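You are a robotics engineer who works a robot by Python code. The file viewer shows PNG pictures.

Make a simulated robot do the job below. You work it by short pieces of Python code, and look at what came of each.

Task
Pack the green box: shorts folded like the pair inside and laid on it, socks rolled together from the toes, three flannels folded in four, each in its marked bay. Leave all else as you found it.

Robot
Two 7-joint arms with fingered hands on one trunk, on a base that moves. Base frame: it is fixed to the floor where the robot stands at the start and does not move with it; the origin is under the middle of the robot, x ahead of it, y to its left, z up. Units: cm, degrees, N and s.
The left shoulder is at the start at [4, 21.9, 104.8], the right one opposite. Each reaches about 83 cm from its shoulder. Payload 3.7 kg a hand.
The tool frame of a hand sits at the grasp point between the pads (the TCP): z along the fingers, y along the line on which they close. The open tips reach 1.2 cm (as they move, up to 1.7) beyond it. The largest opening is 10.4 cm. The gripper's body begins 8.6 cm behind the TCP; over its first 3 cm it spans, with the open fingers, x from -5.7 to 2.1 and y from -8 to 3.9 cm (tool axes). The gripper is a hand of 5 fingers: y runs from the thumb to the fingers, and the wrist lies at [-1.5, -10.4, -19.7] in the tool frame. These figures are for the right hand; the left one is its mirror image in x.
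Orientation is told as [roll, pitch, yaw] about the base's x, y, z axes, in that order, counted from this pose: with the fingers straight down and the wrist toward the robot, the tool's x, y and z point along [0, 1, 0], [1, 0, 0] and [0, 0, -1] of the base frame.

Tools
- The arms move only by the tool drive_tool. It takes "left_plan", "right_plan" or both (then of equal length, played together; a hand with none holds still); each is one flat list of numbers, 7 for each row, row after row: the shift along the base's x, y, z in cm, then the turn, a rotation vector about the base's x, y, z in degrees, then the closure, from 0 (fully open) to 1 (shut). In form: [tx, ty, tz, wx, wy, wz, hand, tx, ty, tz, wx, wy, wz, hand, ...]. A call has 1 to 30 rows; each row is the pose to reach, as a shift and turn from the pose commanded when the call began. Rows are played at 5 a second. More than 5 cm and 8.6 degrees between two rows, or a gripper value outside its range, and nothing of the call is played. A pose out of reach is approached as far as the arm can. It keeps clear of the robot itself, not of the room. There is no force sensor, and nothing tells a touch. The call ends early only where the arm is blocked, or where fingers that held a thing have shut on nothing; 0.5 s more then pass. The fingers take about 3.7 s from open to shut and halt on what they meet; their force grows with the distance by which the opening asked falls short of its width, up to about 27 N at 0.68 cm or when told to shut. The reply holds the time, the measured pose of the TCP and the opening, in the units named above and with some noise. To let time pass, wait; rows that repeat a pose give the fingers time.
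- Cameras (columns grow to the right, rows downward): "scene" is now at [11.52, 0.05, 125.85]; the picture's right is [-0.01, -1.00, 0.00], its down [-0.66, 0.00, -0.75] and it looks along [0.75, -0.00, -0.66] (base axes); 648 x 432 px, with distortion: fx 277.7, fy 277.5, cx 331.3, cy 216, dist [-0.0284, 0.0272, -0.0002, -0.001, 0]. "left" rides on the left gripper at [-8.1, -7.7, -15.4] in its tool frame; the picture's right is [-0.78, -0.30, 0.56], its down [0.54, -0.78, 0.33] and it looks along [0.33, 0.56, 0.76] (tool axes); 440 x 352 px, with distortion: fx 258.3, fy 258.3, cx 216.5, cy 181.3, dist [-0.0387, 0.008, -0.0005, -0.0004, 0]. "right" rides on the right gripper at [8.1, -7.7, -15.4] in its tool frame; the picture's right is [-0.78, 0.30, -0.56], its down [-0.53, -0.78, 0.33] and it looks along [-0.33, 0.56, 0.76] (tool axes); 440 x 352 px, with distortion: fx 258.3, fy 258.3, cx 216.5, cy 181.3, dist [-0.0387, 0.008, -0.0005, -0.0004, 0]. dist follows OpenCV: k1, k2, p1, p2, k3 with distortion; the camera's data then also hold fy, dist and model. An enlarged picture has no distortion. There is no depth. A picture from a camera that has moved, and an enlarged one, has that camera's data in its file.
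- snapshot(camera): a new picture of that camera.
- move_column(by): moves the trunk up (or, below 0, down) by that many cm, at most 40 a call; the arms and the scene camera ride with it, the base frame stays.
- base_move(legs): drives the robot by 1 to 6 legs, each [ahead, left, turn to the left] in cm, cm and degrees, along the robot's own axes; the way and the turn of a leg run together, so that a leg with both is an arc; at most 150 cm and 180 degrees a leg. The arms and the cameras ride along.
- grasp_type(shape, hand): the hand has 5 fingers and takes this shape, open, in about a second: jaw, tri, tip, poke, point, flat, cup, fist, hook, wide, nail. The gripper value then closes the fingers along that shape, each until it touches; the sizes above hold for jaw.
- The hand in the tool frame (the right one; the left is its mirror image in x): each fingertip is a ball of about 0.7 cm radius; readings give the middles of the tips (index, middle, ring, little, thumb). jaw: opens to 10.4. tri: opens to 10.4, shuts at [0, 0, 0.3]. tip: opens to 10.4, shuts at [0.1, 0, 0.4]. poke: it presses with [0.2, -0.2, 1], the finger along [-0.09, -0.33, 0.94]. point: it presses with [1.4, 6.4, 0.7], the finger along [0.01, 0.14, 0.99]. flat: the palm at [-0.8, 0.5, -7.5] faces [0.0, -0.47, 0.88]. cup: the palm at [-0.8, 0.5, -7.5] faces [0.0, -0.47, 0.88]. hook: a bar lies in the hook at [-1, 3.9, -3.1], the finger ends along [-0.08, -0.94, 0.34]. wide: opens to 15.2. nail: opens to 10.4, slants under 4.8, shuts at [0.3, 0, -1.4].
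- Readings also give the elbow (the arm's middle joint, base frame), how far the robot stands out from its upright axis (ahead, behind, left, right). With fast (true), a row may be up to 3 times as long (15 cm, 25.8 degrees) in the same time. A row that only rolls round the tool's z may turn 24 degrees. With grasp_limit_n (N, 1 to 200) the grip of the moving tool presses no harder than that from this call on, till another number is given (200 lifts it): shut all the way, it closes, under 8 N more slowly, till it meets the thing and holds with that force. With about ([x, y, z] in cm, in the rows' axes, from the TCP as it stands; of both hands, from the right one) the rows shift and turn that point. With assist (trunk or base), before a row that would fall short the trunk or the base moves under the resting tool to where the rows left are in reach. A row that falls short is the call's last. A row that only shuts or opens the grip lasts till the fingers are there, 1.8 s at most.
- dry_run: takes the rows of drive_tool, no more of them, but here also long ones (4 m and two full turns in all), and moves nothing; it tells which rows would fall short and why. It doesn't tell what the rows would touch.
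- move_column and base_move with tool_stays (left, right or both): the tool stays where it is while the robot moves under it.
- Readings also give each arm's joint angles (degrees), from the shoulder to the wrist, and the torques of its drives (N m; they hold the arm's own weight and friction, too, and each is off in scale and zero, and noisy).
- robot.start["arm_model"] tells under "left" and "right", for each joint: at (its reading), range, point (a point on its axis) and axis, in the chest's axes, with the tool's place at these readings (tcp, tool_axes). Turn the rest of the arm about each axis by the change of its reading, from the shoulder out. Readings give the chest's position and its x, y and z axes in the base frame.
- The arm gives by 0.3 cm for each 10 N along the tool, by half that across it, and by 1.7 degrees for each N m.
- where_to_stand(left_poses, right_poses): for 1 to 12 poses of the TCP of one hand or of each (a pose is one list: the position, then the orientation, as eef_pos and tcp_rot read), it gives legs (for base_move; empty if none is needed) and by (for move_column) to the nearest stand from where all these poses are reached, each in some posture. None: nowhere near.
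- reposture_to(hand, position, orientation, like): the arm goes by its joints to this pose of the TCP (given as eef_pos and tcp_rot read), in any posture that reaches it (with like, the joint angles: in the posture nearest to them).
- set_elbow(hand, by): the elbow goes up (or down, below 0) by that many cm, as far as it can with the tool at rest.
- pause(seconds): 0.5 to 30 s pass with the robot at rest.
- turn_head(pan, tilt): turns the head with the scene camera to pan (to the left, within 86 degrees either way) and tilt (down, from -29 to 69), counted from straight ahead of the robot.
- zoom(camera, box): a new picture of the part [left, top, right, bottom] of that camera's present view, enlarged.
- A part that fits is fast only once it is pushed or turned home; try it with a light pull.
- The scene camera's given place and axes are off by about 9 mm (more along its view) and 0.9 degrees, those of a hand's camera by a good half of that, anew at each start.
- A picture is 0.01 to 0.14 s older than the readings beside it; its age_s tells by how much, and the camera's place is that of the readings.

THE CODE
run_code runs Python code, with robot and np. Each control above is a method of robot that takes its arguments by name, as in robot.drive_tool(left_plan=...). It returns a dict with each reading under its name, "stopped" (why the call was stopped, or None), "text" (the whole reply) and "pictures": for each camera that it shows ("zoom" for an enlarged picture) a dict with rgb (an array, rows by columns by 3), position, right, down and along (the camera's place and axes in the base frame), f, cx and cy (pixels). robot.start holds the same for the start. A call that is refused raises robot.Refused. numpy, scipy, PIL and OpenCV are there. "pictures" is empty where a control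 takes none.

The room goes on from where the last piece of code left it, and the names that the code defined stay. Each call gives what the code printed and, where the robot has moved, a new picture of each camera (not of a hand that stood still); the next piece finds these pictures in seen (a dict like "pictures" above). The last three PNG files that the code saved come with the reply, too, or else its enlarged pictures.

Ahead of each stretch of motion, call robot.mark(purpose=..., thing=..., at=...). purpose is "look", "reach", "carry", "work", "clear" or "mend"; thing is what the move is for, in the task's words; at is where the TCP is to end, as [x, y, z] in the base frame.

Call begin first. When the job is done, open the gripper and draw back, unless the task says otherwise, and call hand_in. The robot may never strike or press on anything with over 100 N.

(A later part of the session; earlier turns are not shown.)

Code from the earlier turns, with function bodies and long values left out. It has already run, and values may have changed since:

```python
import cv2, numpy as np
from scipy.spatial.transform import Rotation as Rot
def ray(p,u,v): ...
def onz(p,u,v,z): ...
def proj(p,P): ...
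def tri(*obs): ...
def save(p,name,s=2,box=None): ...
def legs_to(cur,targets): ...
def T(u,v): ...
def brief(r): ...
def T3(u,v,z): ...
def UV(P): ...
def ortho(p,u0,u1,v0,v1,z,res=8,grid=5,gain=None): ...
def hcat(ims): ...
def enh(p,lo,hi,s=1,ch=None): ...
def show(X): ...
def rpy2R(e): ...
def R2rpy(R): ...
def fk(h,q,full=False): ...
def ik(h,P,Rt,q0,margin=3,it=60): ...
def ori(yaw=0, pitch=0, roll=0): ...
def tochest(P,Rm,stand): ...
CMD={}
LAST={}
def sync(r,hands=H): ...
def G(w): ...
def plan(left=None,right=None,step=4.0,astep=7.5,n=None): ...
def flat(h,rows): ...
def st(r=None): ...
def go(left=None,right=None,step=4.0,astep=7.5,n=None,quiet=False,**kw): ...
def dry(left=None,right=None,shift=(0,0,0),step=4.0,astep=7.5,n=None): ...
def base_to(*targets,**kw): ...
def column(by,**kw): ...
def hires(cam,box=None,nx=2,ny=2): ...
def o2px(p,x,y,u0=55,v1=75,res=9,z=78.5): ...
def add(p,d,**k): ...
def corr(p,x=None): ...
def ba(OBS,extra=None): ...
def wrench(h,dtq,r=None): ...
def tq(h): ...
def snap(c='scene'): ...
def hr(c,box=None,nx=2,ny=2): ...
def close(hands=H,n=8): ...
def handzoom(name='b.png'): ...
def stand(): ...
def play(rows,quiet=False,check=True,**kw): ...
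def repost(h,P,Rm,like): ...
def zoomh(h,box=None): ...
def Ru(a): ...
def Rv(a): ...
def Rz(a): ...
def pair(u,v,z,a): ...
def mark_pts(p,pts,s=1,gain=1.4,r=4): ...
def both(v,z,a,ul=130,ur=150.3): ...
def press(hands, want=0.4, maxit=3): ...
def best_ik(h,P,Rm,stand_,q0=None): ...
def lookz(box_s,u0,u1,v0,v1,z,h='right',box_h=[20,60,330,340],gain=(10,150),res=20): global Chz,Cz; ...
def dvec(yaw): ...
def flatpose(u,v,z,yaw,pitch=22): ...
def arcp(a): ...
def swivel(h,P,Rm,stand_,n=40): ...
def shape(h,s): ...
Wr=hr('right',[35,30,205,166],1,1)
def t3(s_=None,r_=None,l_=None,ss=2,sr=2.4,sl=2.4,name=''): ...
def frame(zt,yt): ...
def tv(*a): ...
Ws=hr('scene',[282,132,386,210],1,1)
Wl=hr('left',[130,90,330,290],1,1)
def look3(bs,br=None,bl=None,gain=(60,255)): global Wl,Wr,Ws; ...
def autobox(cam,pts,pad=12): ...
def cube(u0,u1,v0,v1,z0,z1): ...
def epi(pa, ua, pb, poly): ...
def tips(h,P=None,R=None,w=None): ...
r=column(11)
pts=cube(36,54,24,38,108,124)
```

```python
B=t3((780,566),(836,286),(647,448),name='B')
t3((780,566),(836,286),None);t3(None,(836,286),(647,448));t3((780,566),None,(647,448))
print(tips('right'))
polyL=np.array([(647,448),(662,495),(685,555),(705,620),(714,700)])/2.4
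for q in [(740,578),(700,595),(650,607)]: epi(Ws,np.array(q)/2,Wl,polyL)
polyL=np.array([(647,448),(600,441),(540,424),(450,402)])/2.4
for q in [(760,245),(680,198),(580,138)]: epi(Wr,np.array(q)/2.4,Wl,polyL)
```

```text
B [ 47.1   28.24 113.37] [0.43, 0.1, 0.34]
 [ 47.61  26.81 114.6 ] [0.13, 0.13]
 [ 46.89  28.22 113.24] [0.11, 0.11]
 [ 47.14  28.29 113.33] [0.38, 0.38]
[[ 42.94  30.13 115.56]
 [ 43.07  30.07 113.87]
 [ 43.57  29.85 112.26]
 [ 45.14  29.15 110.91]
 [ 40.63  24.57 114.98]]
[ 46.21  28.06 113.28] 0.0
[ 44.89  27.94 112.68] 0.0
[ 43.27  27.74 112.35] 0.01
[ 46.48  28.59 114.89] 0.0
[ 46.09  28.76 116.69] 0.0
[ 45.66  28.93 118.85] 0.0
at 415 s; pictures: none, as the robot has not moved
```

```python
go(right=[(T3(43.8,27.8,115.0),ori(-18,0,85),G(3.0))],n=[3],quiet=True)
ok=close(['right'],5);print(ok)
look3(autobox('scene',pts),[60,130,330,330],[200,150,440,352])
```

```text
t=420.5 stop=None base=[ 51.56 -19.91] hd=0.1 zc=123.4
 left uvz=[ 43.94  32.95 130.62] err=[ 0.04 -0.05  0.12] a=0.0 w=0.00 q=[100  30 -56  75 106 -83 -18] tq=[18.32 -1.08  5.81  0.59  0.3   0.93 -0.06] el=[ 15  12 129]
 right uvz=[ 43.82  27.82 115.08] err=[0.02 0.02 0.08] a=0.2 w=0.62 q=[ 36  20 -50 126  -2 -54 128] tq=[12.92 -0.22  3.4   3.47 -0.78  0.81 -0.1 ] el=[ 83   3 100]
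True
at 422 s; pictures: scene, right, a.png, b.png, c.png
```

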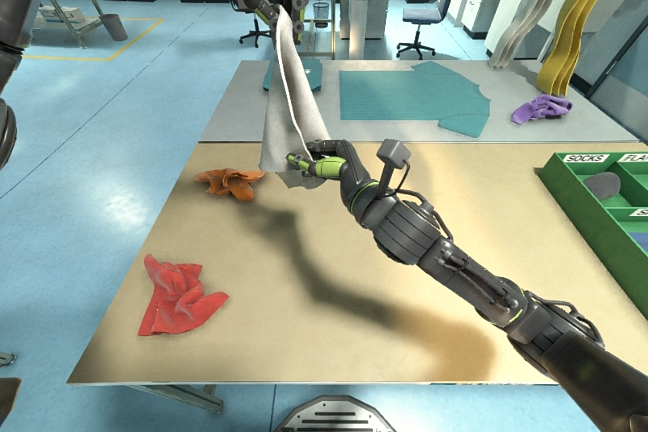

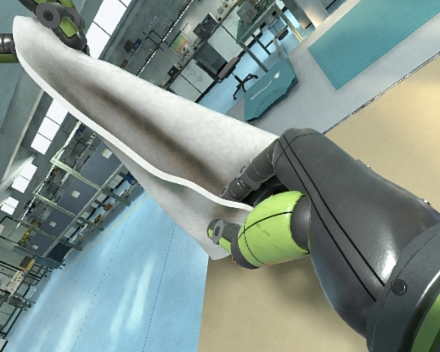

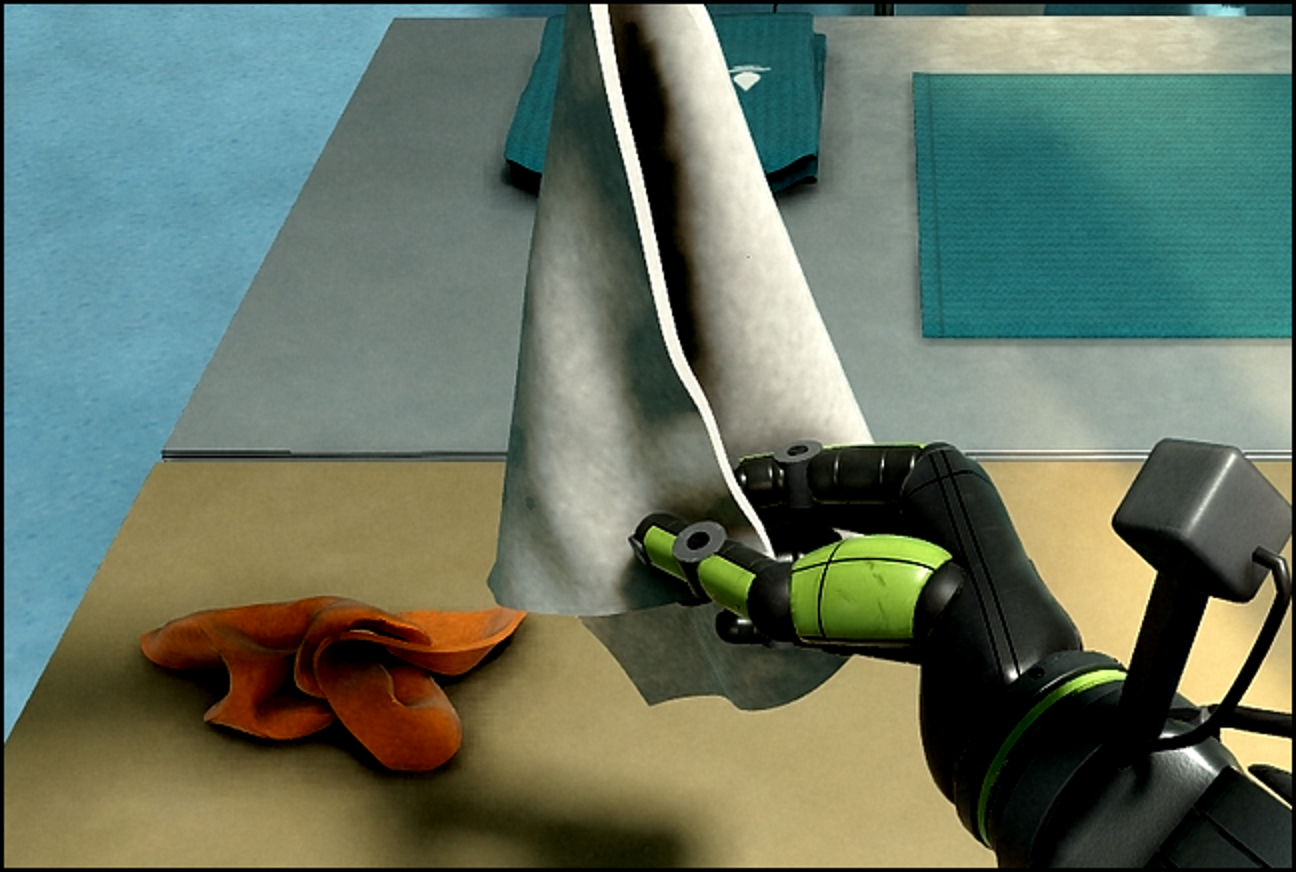

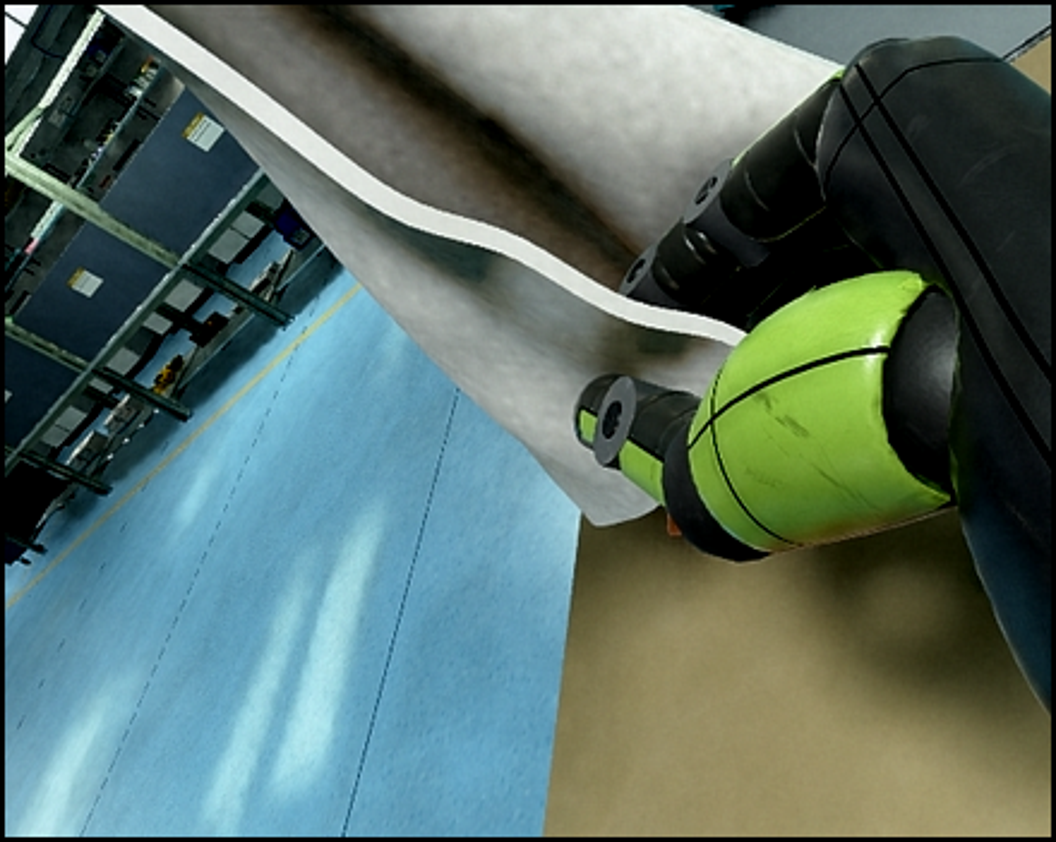

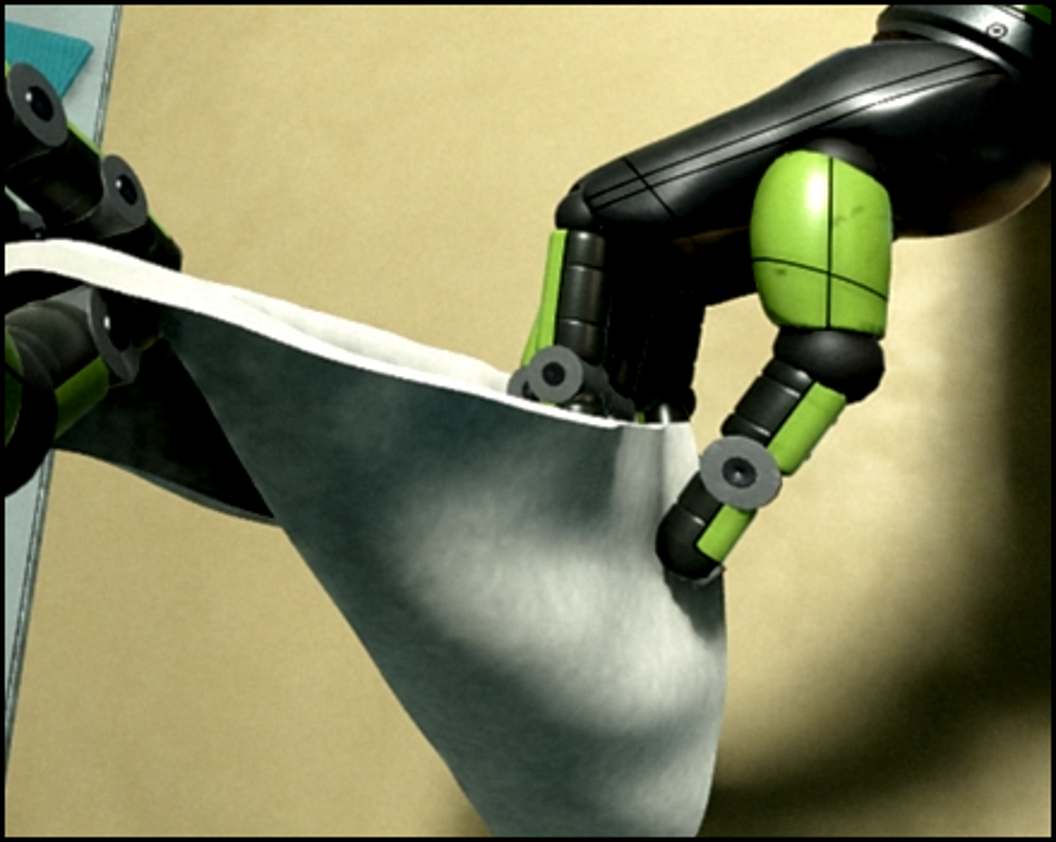

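```python
from scipy.spatial.transform import Slerp
def uvz(h): return np.r_[UV(CMD[h][0]),CMD[h][0][2]]
def slerpR(A,B,t): return Slerp([0,1],Rot.from_matrix([A,B]))(t).as_matrix()
def spread(Lf,Rf,RL,RR,n=6):
    L0,R0_=uvz('left'),uvz('right');r0=R0_-L0;r1=np.array(Rf,float)-Lf;kl=[];kr=[]
    a=np.arccos(r0@r1/np.linalg.norm(r0)/np.linalg.norm(r1))
    for t in np.linspace(0,1,n+1)[1:]:
        d=np.sin((1-t)*a)*r0/np.linalg.norm(r0)+np.sin(t*a)*r1/np.linalg.norm(r1);d/=np.linalg.norm(d)
        ln=(1-t)*np.linalg.norm(r0)+t*np.linalg.norm(r1)-1.0*np.sin(np.pi*t)
        L=L0+t*(np.array(Lf,float)-L0);R=L+d*ln
        kl.append((T3(*L),slerpR(CMD['left'][1],RL,t),None));kr.append((T3(*R),slerpR(CMD['right'][1],RR,t),None))
    return kl,kr
kl,kr=spread((45,30,120),(61,30,120),ori(-5,12,-15),ori(5,12,15))
dry(kl,kr)
robot.mark(purpose='work',thing='white flannel, spread it open',at=list(T3(61,30,120)))
go(kl,kr)
pts=cube(36,70,24,38,92,126)
look3(autobox('scene',pts),[0,0,440,352],[0,0,440,352])
```

```text
12 rows: every row is in reach
left fingertips at the last pose, as now bent (base frame): [[99.1, 19.0, 120.1], [97.1, 18.9, 119.7], [95.4, 19.0, 119.4], [93.8, 19.4, 120.3], [98.2, 18.1, 120.2]]
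right fingertips at the last pose, as now bent (base frame): [[113.6, 17.1, 120.0], [114.8, 17.0, 119.7], [116.4, 16.5, 119.5], [118.2, 16.4, 120.3], [113.8, 15.5, 119.9]]
t=424.9 stop=None base=[ 51.55 -19.91] hd=0.1 zc=123.4
 left uvz=[ 45.1   29.97 120.09] err=[ 0.1  -0.03  0.09] a=0.2 w=0.00 q=[ 96  40 -71 118  62 -80  76] tq=[15.31 -0.35  6.72 -1.01 -0.82  0.46 -0.09] el=[ 10  10 127]
 right uvz=[ 61.09  29.96 120.06] err=[ 0.09 -0.04  0.06] a=0.5 w=0.59 q=[ 87  44 -59 119  62 -84  68] tq=[15.55  0.59  5.38 -1.1  -1.01  0.56  0.  ] el=[ 94   9 123]
at 427 s; pictures: scene, right, left, a.png, b.png, c.png
```

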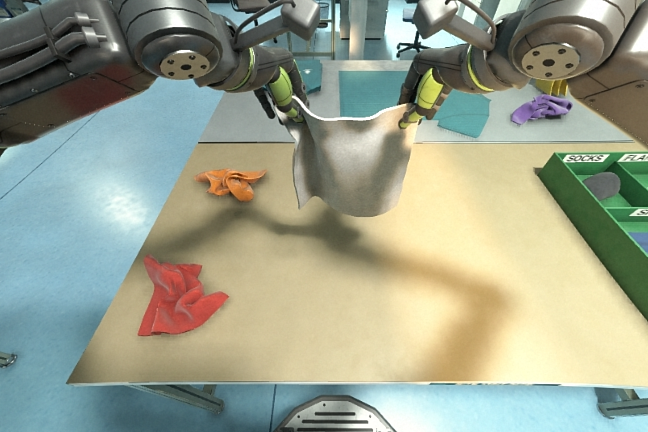

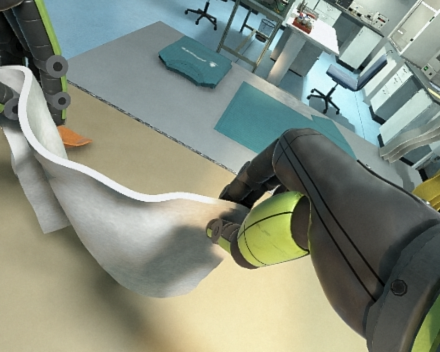

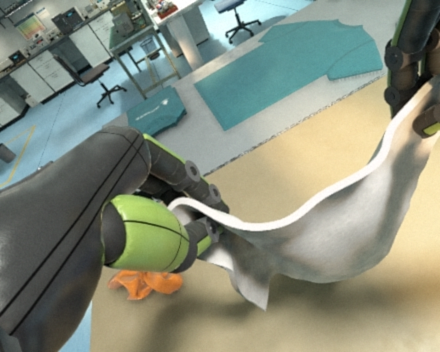

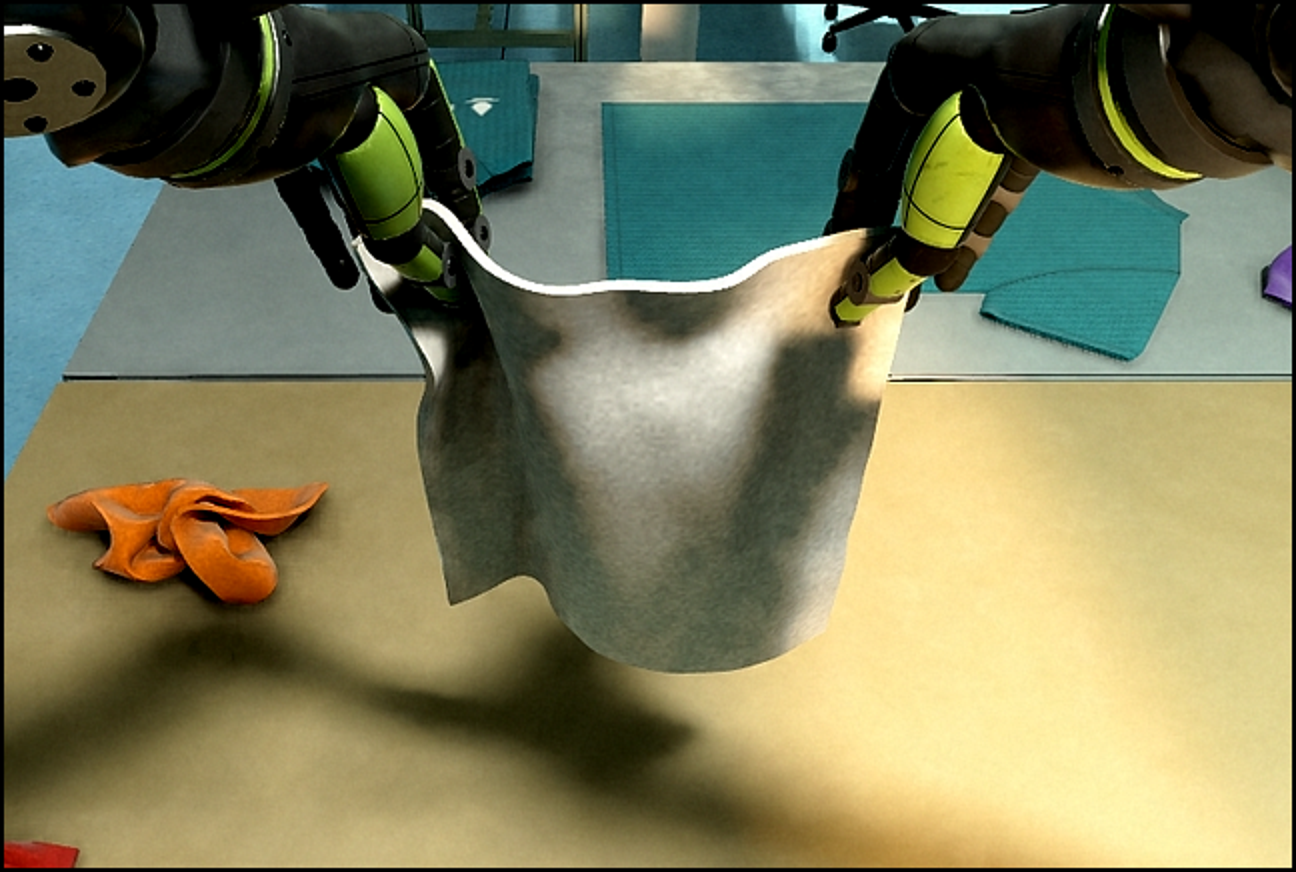

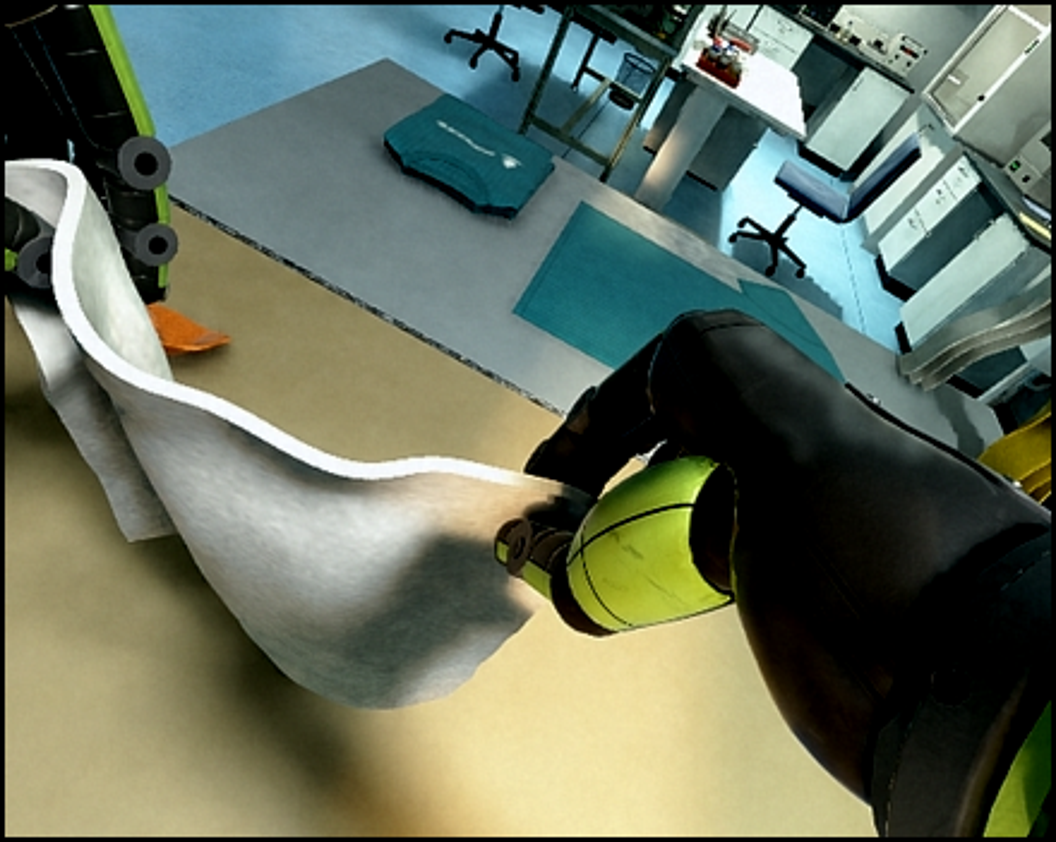

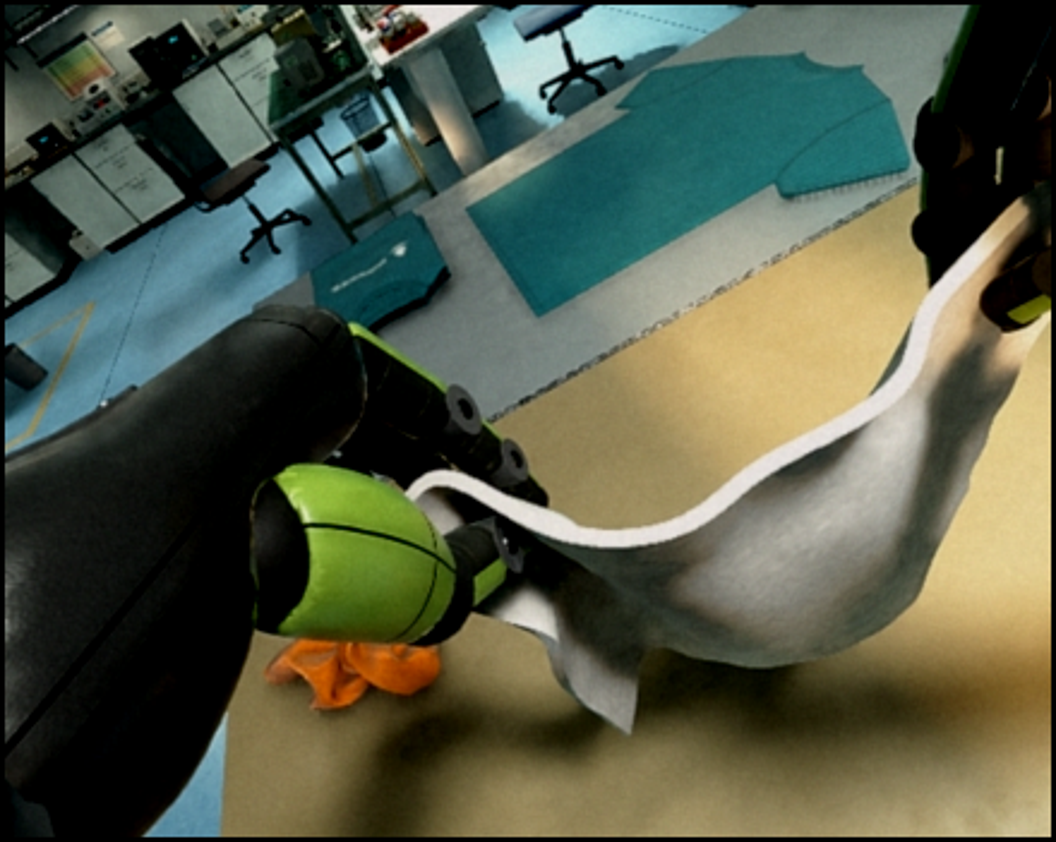

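```python
polyS=np.array([(425,203),(445,213),(470,245),(500,275),(540,290),(580,290),(640,285),(700,286),(735,278),(770,256),(820,243),(870,230)])/2
E=[]
for q in [(70,170),(62,260),(85,335),(130,375),(200,400),(270,432),(340,467),(400,468),(460,465),(520,478),(570,490)]: E.append(epi(Wr,np.array(q)/2.4,Ws,polyS))
E=np.array(E);print(np.linalg.norm(np.diff(E,axis=0),axis=1).sum(),np.linalg.norm(E[0]-E[-1]))
t3((451,604),(130,541),(632,733),name='D')
t3((826,630),None,(918,597),name='C')
```

```text
[ 45.07  31.15 123.5 ] 0.0
[ 46.97  28.74 122.85] 0.0
[ 48.81  27.36 122.4 ] 0.0
[ 50.44  26.91 122.48] 0.0
[ 52.01  27.33 122.36] 0.0
[ 53.85  27.53 122.31] 0.0
[ 55.86  27.51 122.46] 0.0
[ 57.14  28.41 122.46] 0.0
[ 58.5   29.43 122.57] 0.0
[ 60.18  29.96 122.73] 0.01
[ 61.63  30.3  122.95] 0.01
19.21311609107886 16.594340753447085
D [ 43.85  31.27 100.42] [0.44, 0.97, 1.03]
C [62.6  30.59 98.87] [1.99, 1.99]
at 427 s; pictures: none, as the robot has not moved
```

```python
def two(uc,d,v,z,pitch,rl=-6,rr=10,yw=3,dz=0.35):
    return (T3(uc-d/2,v,z+dz),ori(-yw,pitch,rl),None),(T3(uc+d/2,v,z),ori(yw,pitch,rr),None)
def path2(keys,uc,d,**kw):
    a=[two(uc,d,*k,**kw) for k in keys];return [x[0] for x in a],[x[1] for x in a]
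kl,kr=path2([(24,105,0),(29,101,-5),(36,96,-10),(43,89,-12),(46,87,-12),(39,91,5),(32,88,25),(28.3,83.5,35)],53,18.3)
dry(kl,kr)
robot.mark(purpose='work',thing='white flannel, first fold',at=list(T3(62,24,105)))
go(kl[:1],kr[:1])
pts=cube(36,70,18,32,80,110)
look3(autobox('scene',pts),[0,0,440,352],[0,0,440,352])
```

```text
22 rows: every row is in reach
left fingertips at the last pose, as now bent (base frame): [[97.7, 17.5, 84.3], [95.6, 17.4, 84.0], [93.9, 17.4, 83.8], [92.4, 17.2, 84.9], [96.8, 16.6, 84.1]]
right fingertips at the last pose, as now bent (base frame): [[114.6, 15.1, 84.0], [115.8, 15.1, 83.7], [117.4, 14.6, 83.5], [119.1, 14.0, 84.3], [114.6, 13.8, 83.3]]
t=430.0 stop=None base=[ 51.56 -19.91] hd=0.1 zc=123.5
 left uvz=[ 44.    23.94 105.42] err=[ 0.15 -0.06  0.07] a=0.1 w=0.00 q=[ 86  39 -82 127  54 -87  86] tq=[15.13 -0.47  6.24 -0.02 -0.7   0.02 -0.09] el=[ 11  10 122]
 right uvz=[ 62.24  24.   105.03] err=[ 0.09 -0.    0.03] a=0.4 w=0.59 q=[ 72  47 -68 130  52 -86  78] tq=[14.2   1.86  4.73  0.14 -0.91  0.22  0.02] el=[ 95   7 117]
at 432 s; pictures: scene, right, left, a.png, b.png, c.png
```

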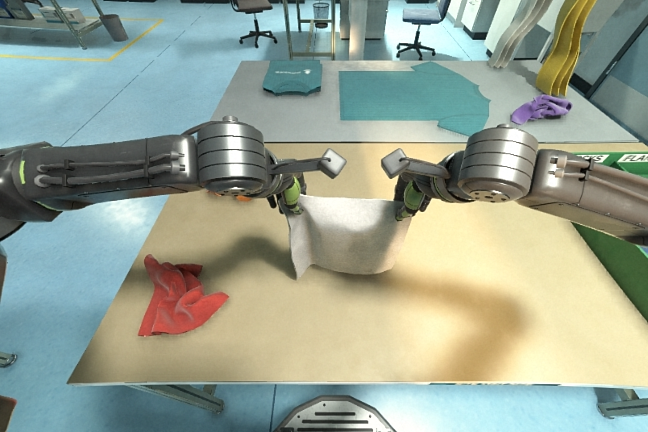

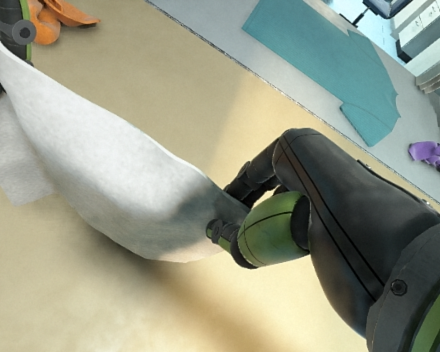

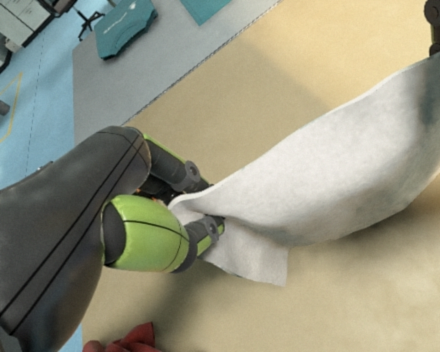

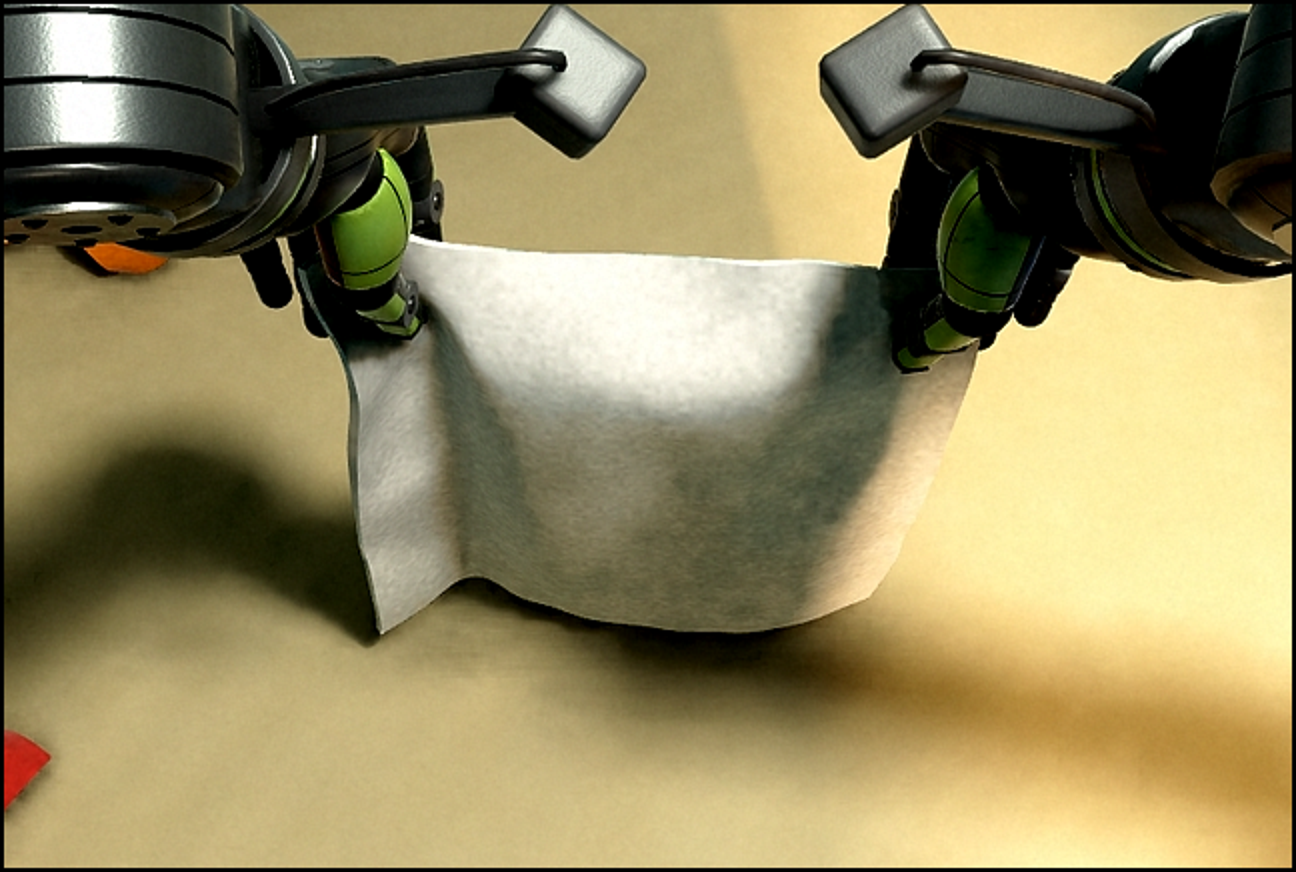

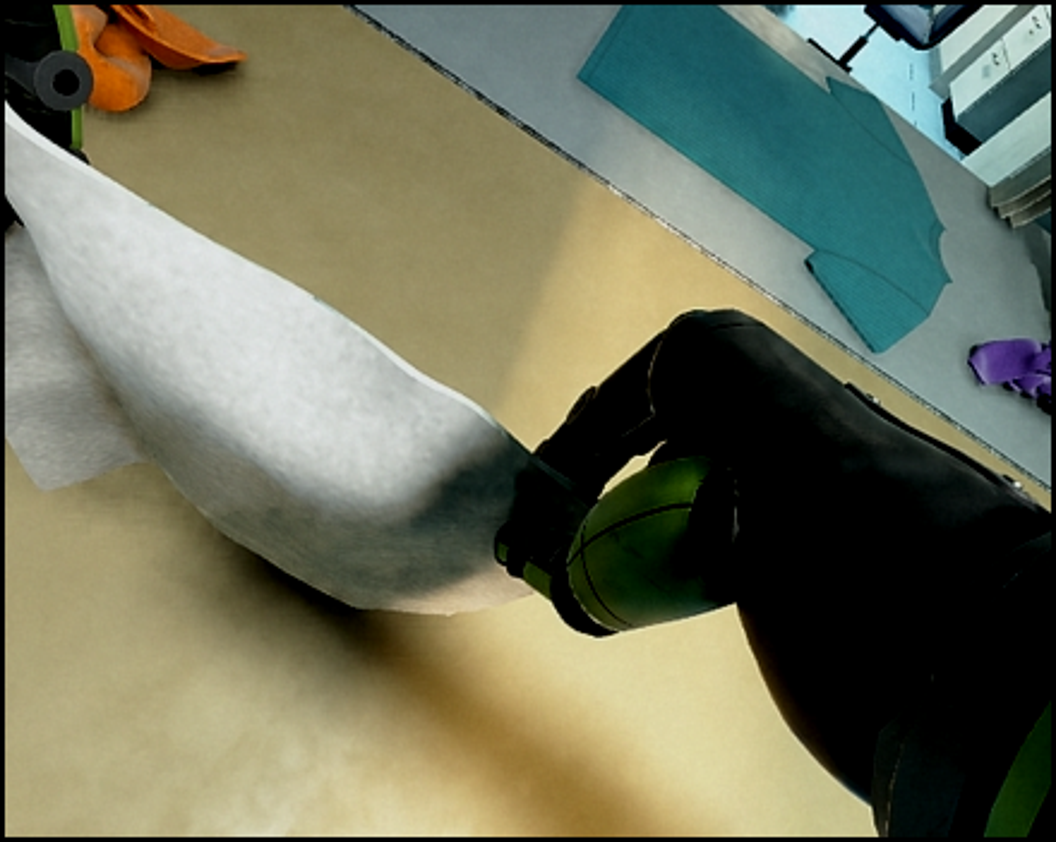

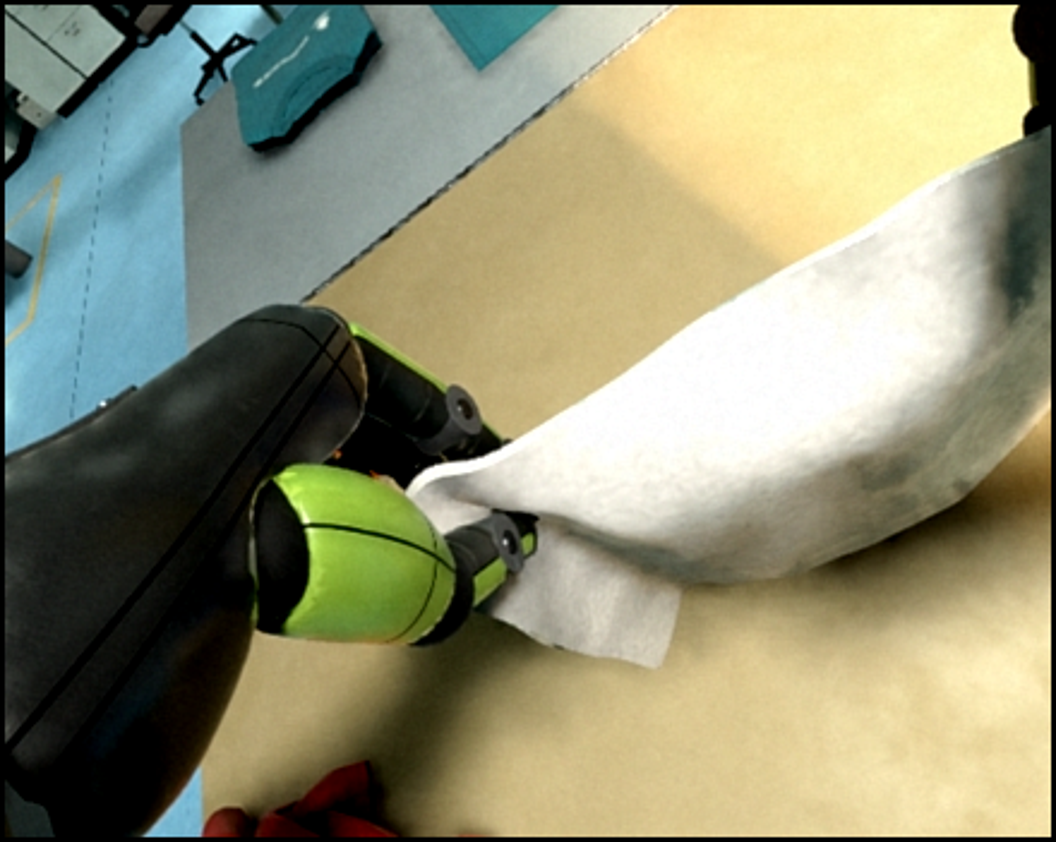

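```python
D=t3((380,633),(45,490),(660,668),name='D');t3((868,598),None,(965,497),name='C')
kl,kr=path2([(29,101.5,-5),(36,96.5,-10),(43,90,-12),(47,87,-12)],53,18.1)
robot.mark(purpose='work',thing='white flannel, first fold',at=list(T3(62,47,87)))
go(kl,kr,step=3)
pts=cube(36,70,18,50,80,92)
look3(autobox('scene',pts),[0,0,440,352],[0,0,440,352])
```

```text
D [41.92 23.14 84.02] [0.72, 1.0, 0.48]
C [61.74 23.22 87.49] [2.2, 2.2]
t=435.6 stop=None base=[ 51.56 -19.91] hd=0.1 zc=123.4
 left uvz=[44.15 46.94 87.44] err=[ 0.2  -0.06  0.09] a=0.2 w=0.00 q=[ 73   8 -83  39  67 -55  34] tq=[21.41 -0.82  3.84  1.83 -0.26  0.49  0.  ] el=[ 27  15 114]
 right uvz=[62.05 47.04 87.04] err=[-0.    0.04  0.04] a=0.3 w=0.59 q=[ 69  14 -73  42  64 -56  30] tq=[23.01  0.88  3.12  1.62 -0.18  0.44  0.02] el=[ 79  14 113]
at 436 s; pictures: scene, right, left, a.png, b.png, c.png
```

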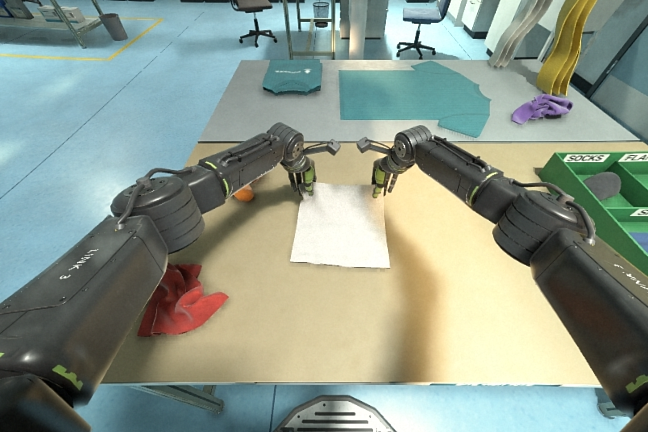

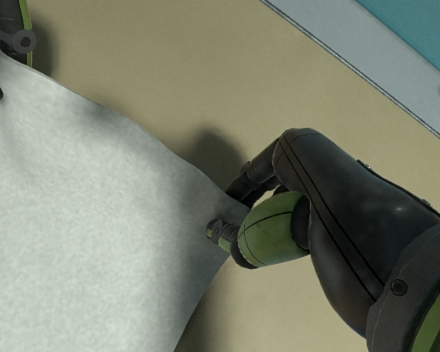

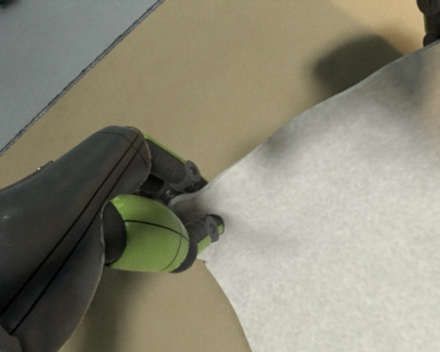

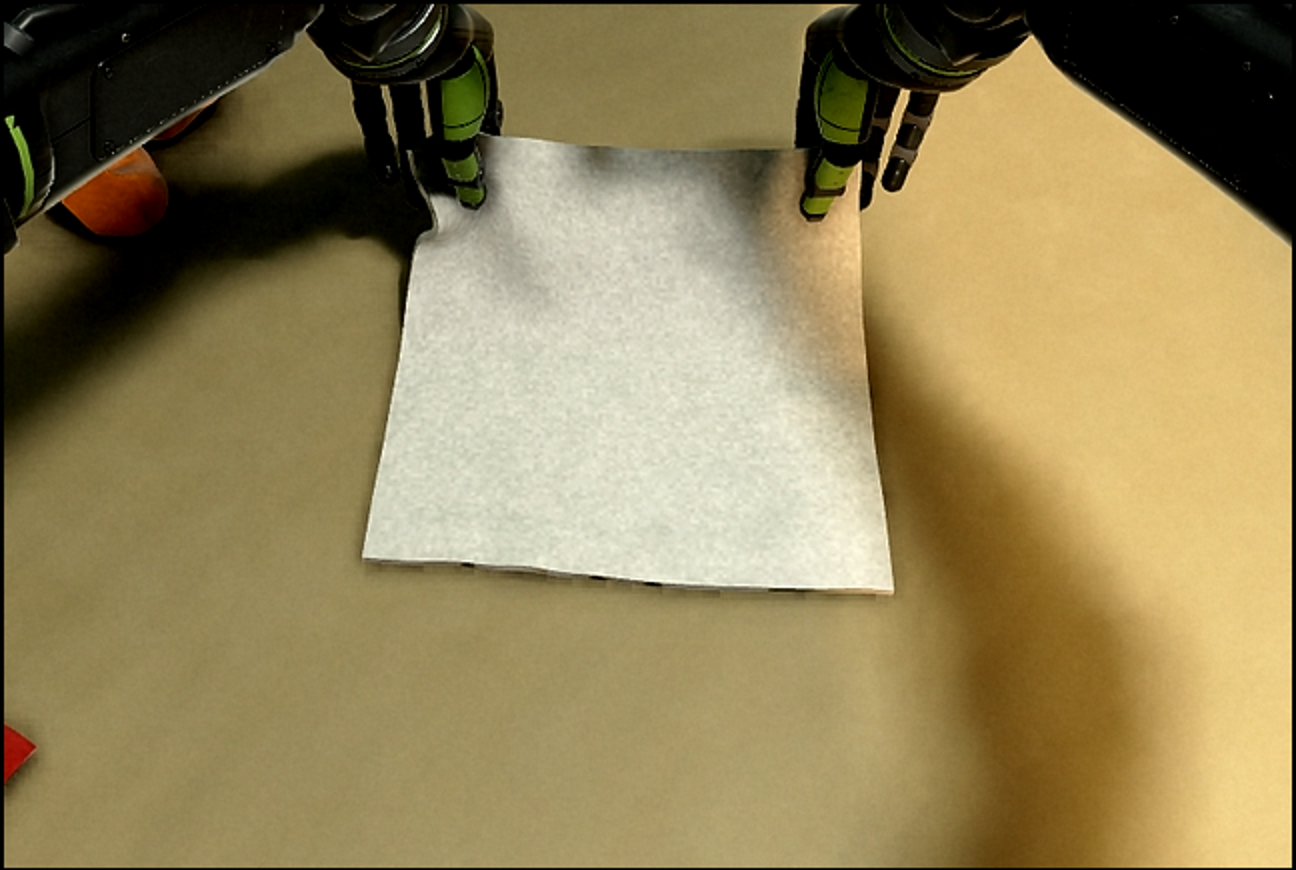

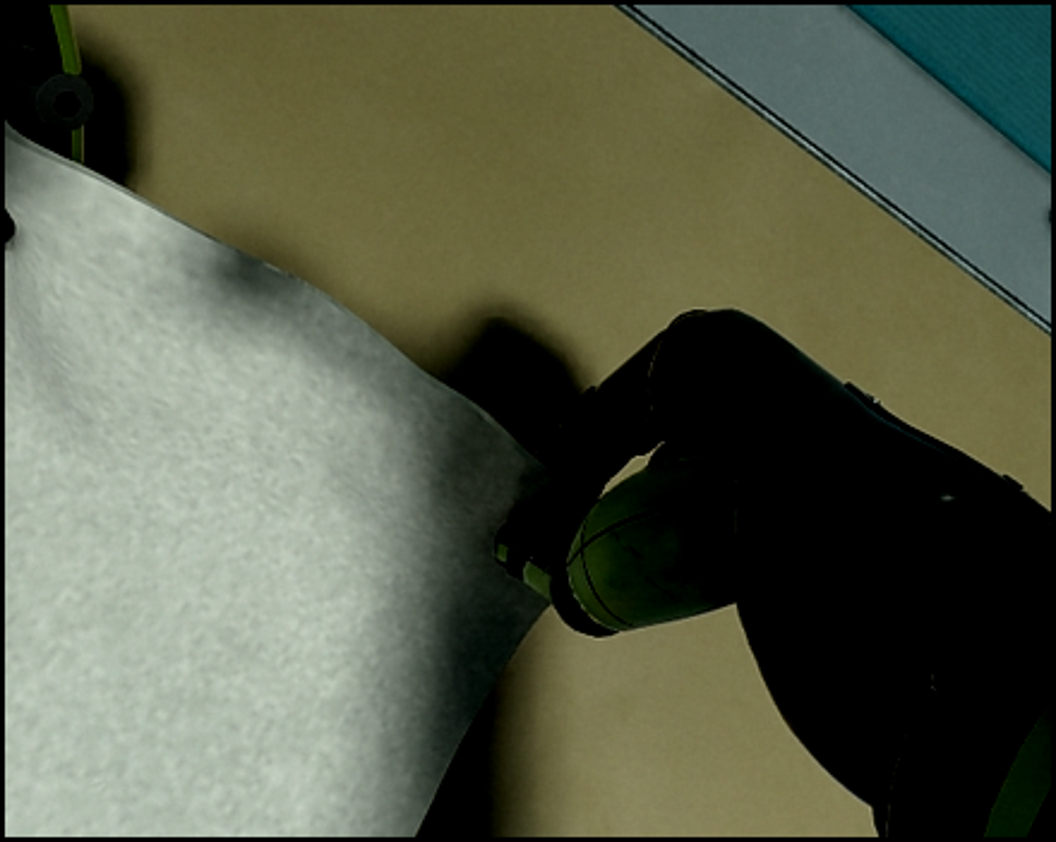

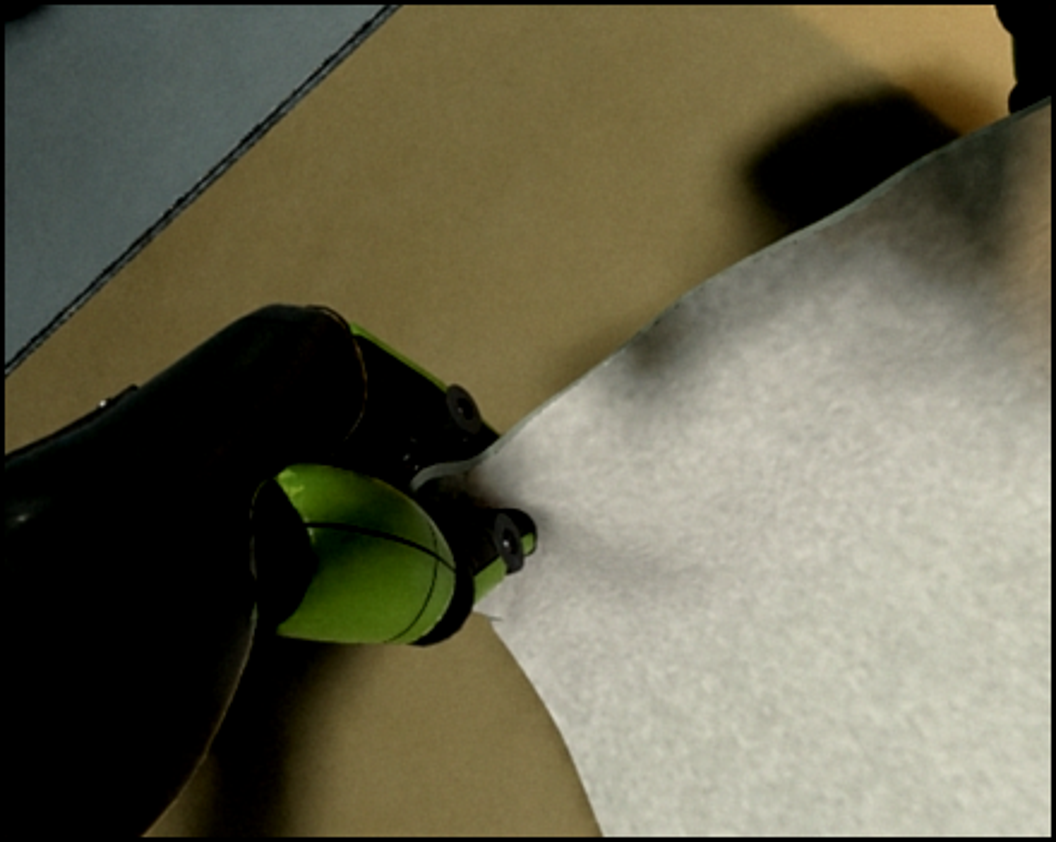

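```python
def sp(q,z,p=None,s=2):
    p=Ws if p is None else p
    return np.round(UV(onz(p,q[0]/s,q[1]/s,z)),2)
Dn=sp((363,558),80.8);Cn=sp((893,592),80.8);print(Dn,Cn,np.linalg.norm(Dn-Cn),sp((600,575),80.8))
print('sides',sp((385,440),80.8),sp((875,450),80.8))
polyS=np.array([(482,134),(540,141),(600,146),(700,150),(805,149)])/2
for q in [(500,442),(600,365),(700,285),(850,205),(1000,118)]: epi(Wl,np.array(q)/2.4,Ws,polyS)
for q in [(30,140),(200,230),(400,350),(530,455)]: epi(Wr,np.array(q)/2.4,Ws,polyS)
print(tips('left'),tips('right'))
t3((815,215),(503,545),None,name='r thumb');t3((472,203),None,(528,535),name='l thumb')
```

```text
[39.63 28.73] [65.26 27.02] 25.68698113831207 [51.21 27.85]
sides [40.04 35.78] [65.38 35.29]
[45.96 49.31 89.61] 0.0
[49.44 50.13 88.36] 0.0
[53.14 50.95 87.31] 0.02
[57.36 50.1  87.93] 0.01
[60.74 49.47 88.61] 0.01
[46.26 48.85 89.99] 0.0
[49.83 49.72 88.7 ] 0.0
[56.03 50.12 87.93] 0.01
[60.91 48.91 89.12] 0.01
[[44.83 47.5  86.87]
 [43.14 47.55 86.7 ]
 [41.46 47.68 86.92]
 [39.82 48.07 88.32]
 [44.15 46.07 87.22]] [[61.32 47.89 86.45]
 [63.   47.92 86.16]
 [64.69 48.03 86.27]
 [66.43 48.4  87.56]
 [62.04 45.88 86.88]]
r thumb [62.45 46.88 86.1 ] [0.31, 0.31]
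l thumb [44.31 47.44 86.41] [0.08, 0.08]
at 436 s; pictures: none, as the robot has not moved
```

```python
def pair(l,r,pitch,rl=-6,rr=10,yl=-3,yr=3): return (T3(*l),ori(yl,pitch,rl),None),(T3(*r),ori(yr,pitch,rr),None)
K=[pair((44.1,44.3,89.0),(62.1,43.8,89.0),0),pair((44.0,40.5,89.3),(62.1,39.4,89.5),14),pair((43.9,36.3,87.6),(62.1,34.6,87.7),27,yl=-5,yr=1),pair((43.9,33.6,85.0),(62.1,31.6,84.8),36,yl=-6,yr=0)]
robot.mark(purpose='work',thing='white flannel, first fold',at=list(T3(62.1,31.6,84.8)))
go([k[0] for k in K],[k[1] for k in K],step=2.5,astep=6)
pts=cube(36,70,20,46,80,90)
look3(autobox('scene',pts),[0,100,300,352],[140,100,440,352],gain=(20,240))
```

```text
t=438.2 stop=None base=[ 51.56 -19.91] hd=0.1 zc=123.4
 left uvz=[44.03 33.43 85.17] err=[ 0.13 -0.17  0.17] a=0.3 w=0.00 q=[ 48  36 -93 101 -32 -59 106] tq=[13.44  0.05  5.56  3.78 -0.96 -0.17  0.01] el=[ 13   4 105]
 right uvz=[62.13 31.54 84.9 ] err=[ 0.03 -0.06  0.1 ] a=0.5 w=0.55 q=[ 30  40 -73 106 -37 -54 100] tq=[11.68  2.76  4.29  3.49 -1.25 -0.03 -0.01] el=[ 92  -2 102]
at 438 s; pictures: scene, right, left, a.png, b.png, c.png
```

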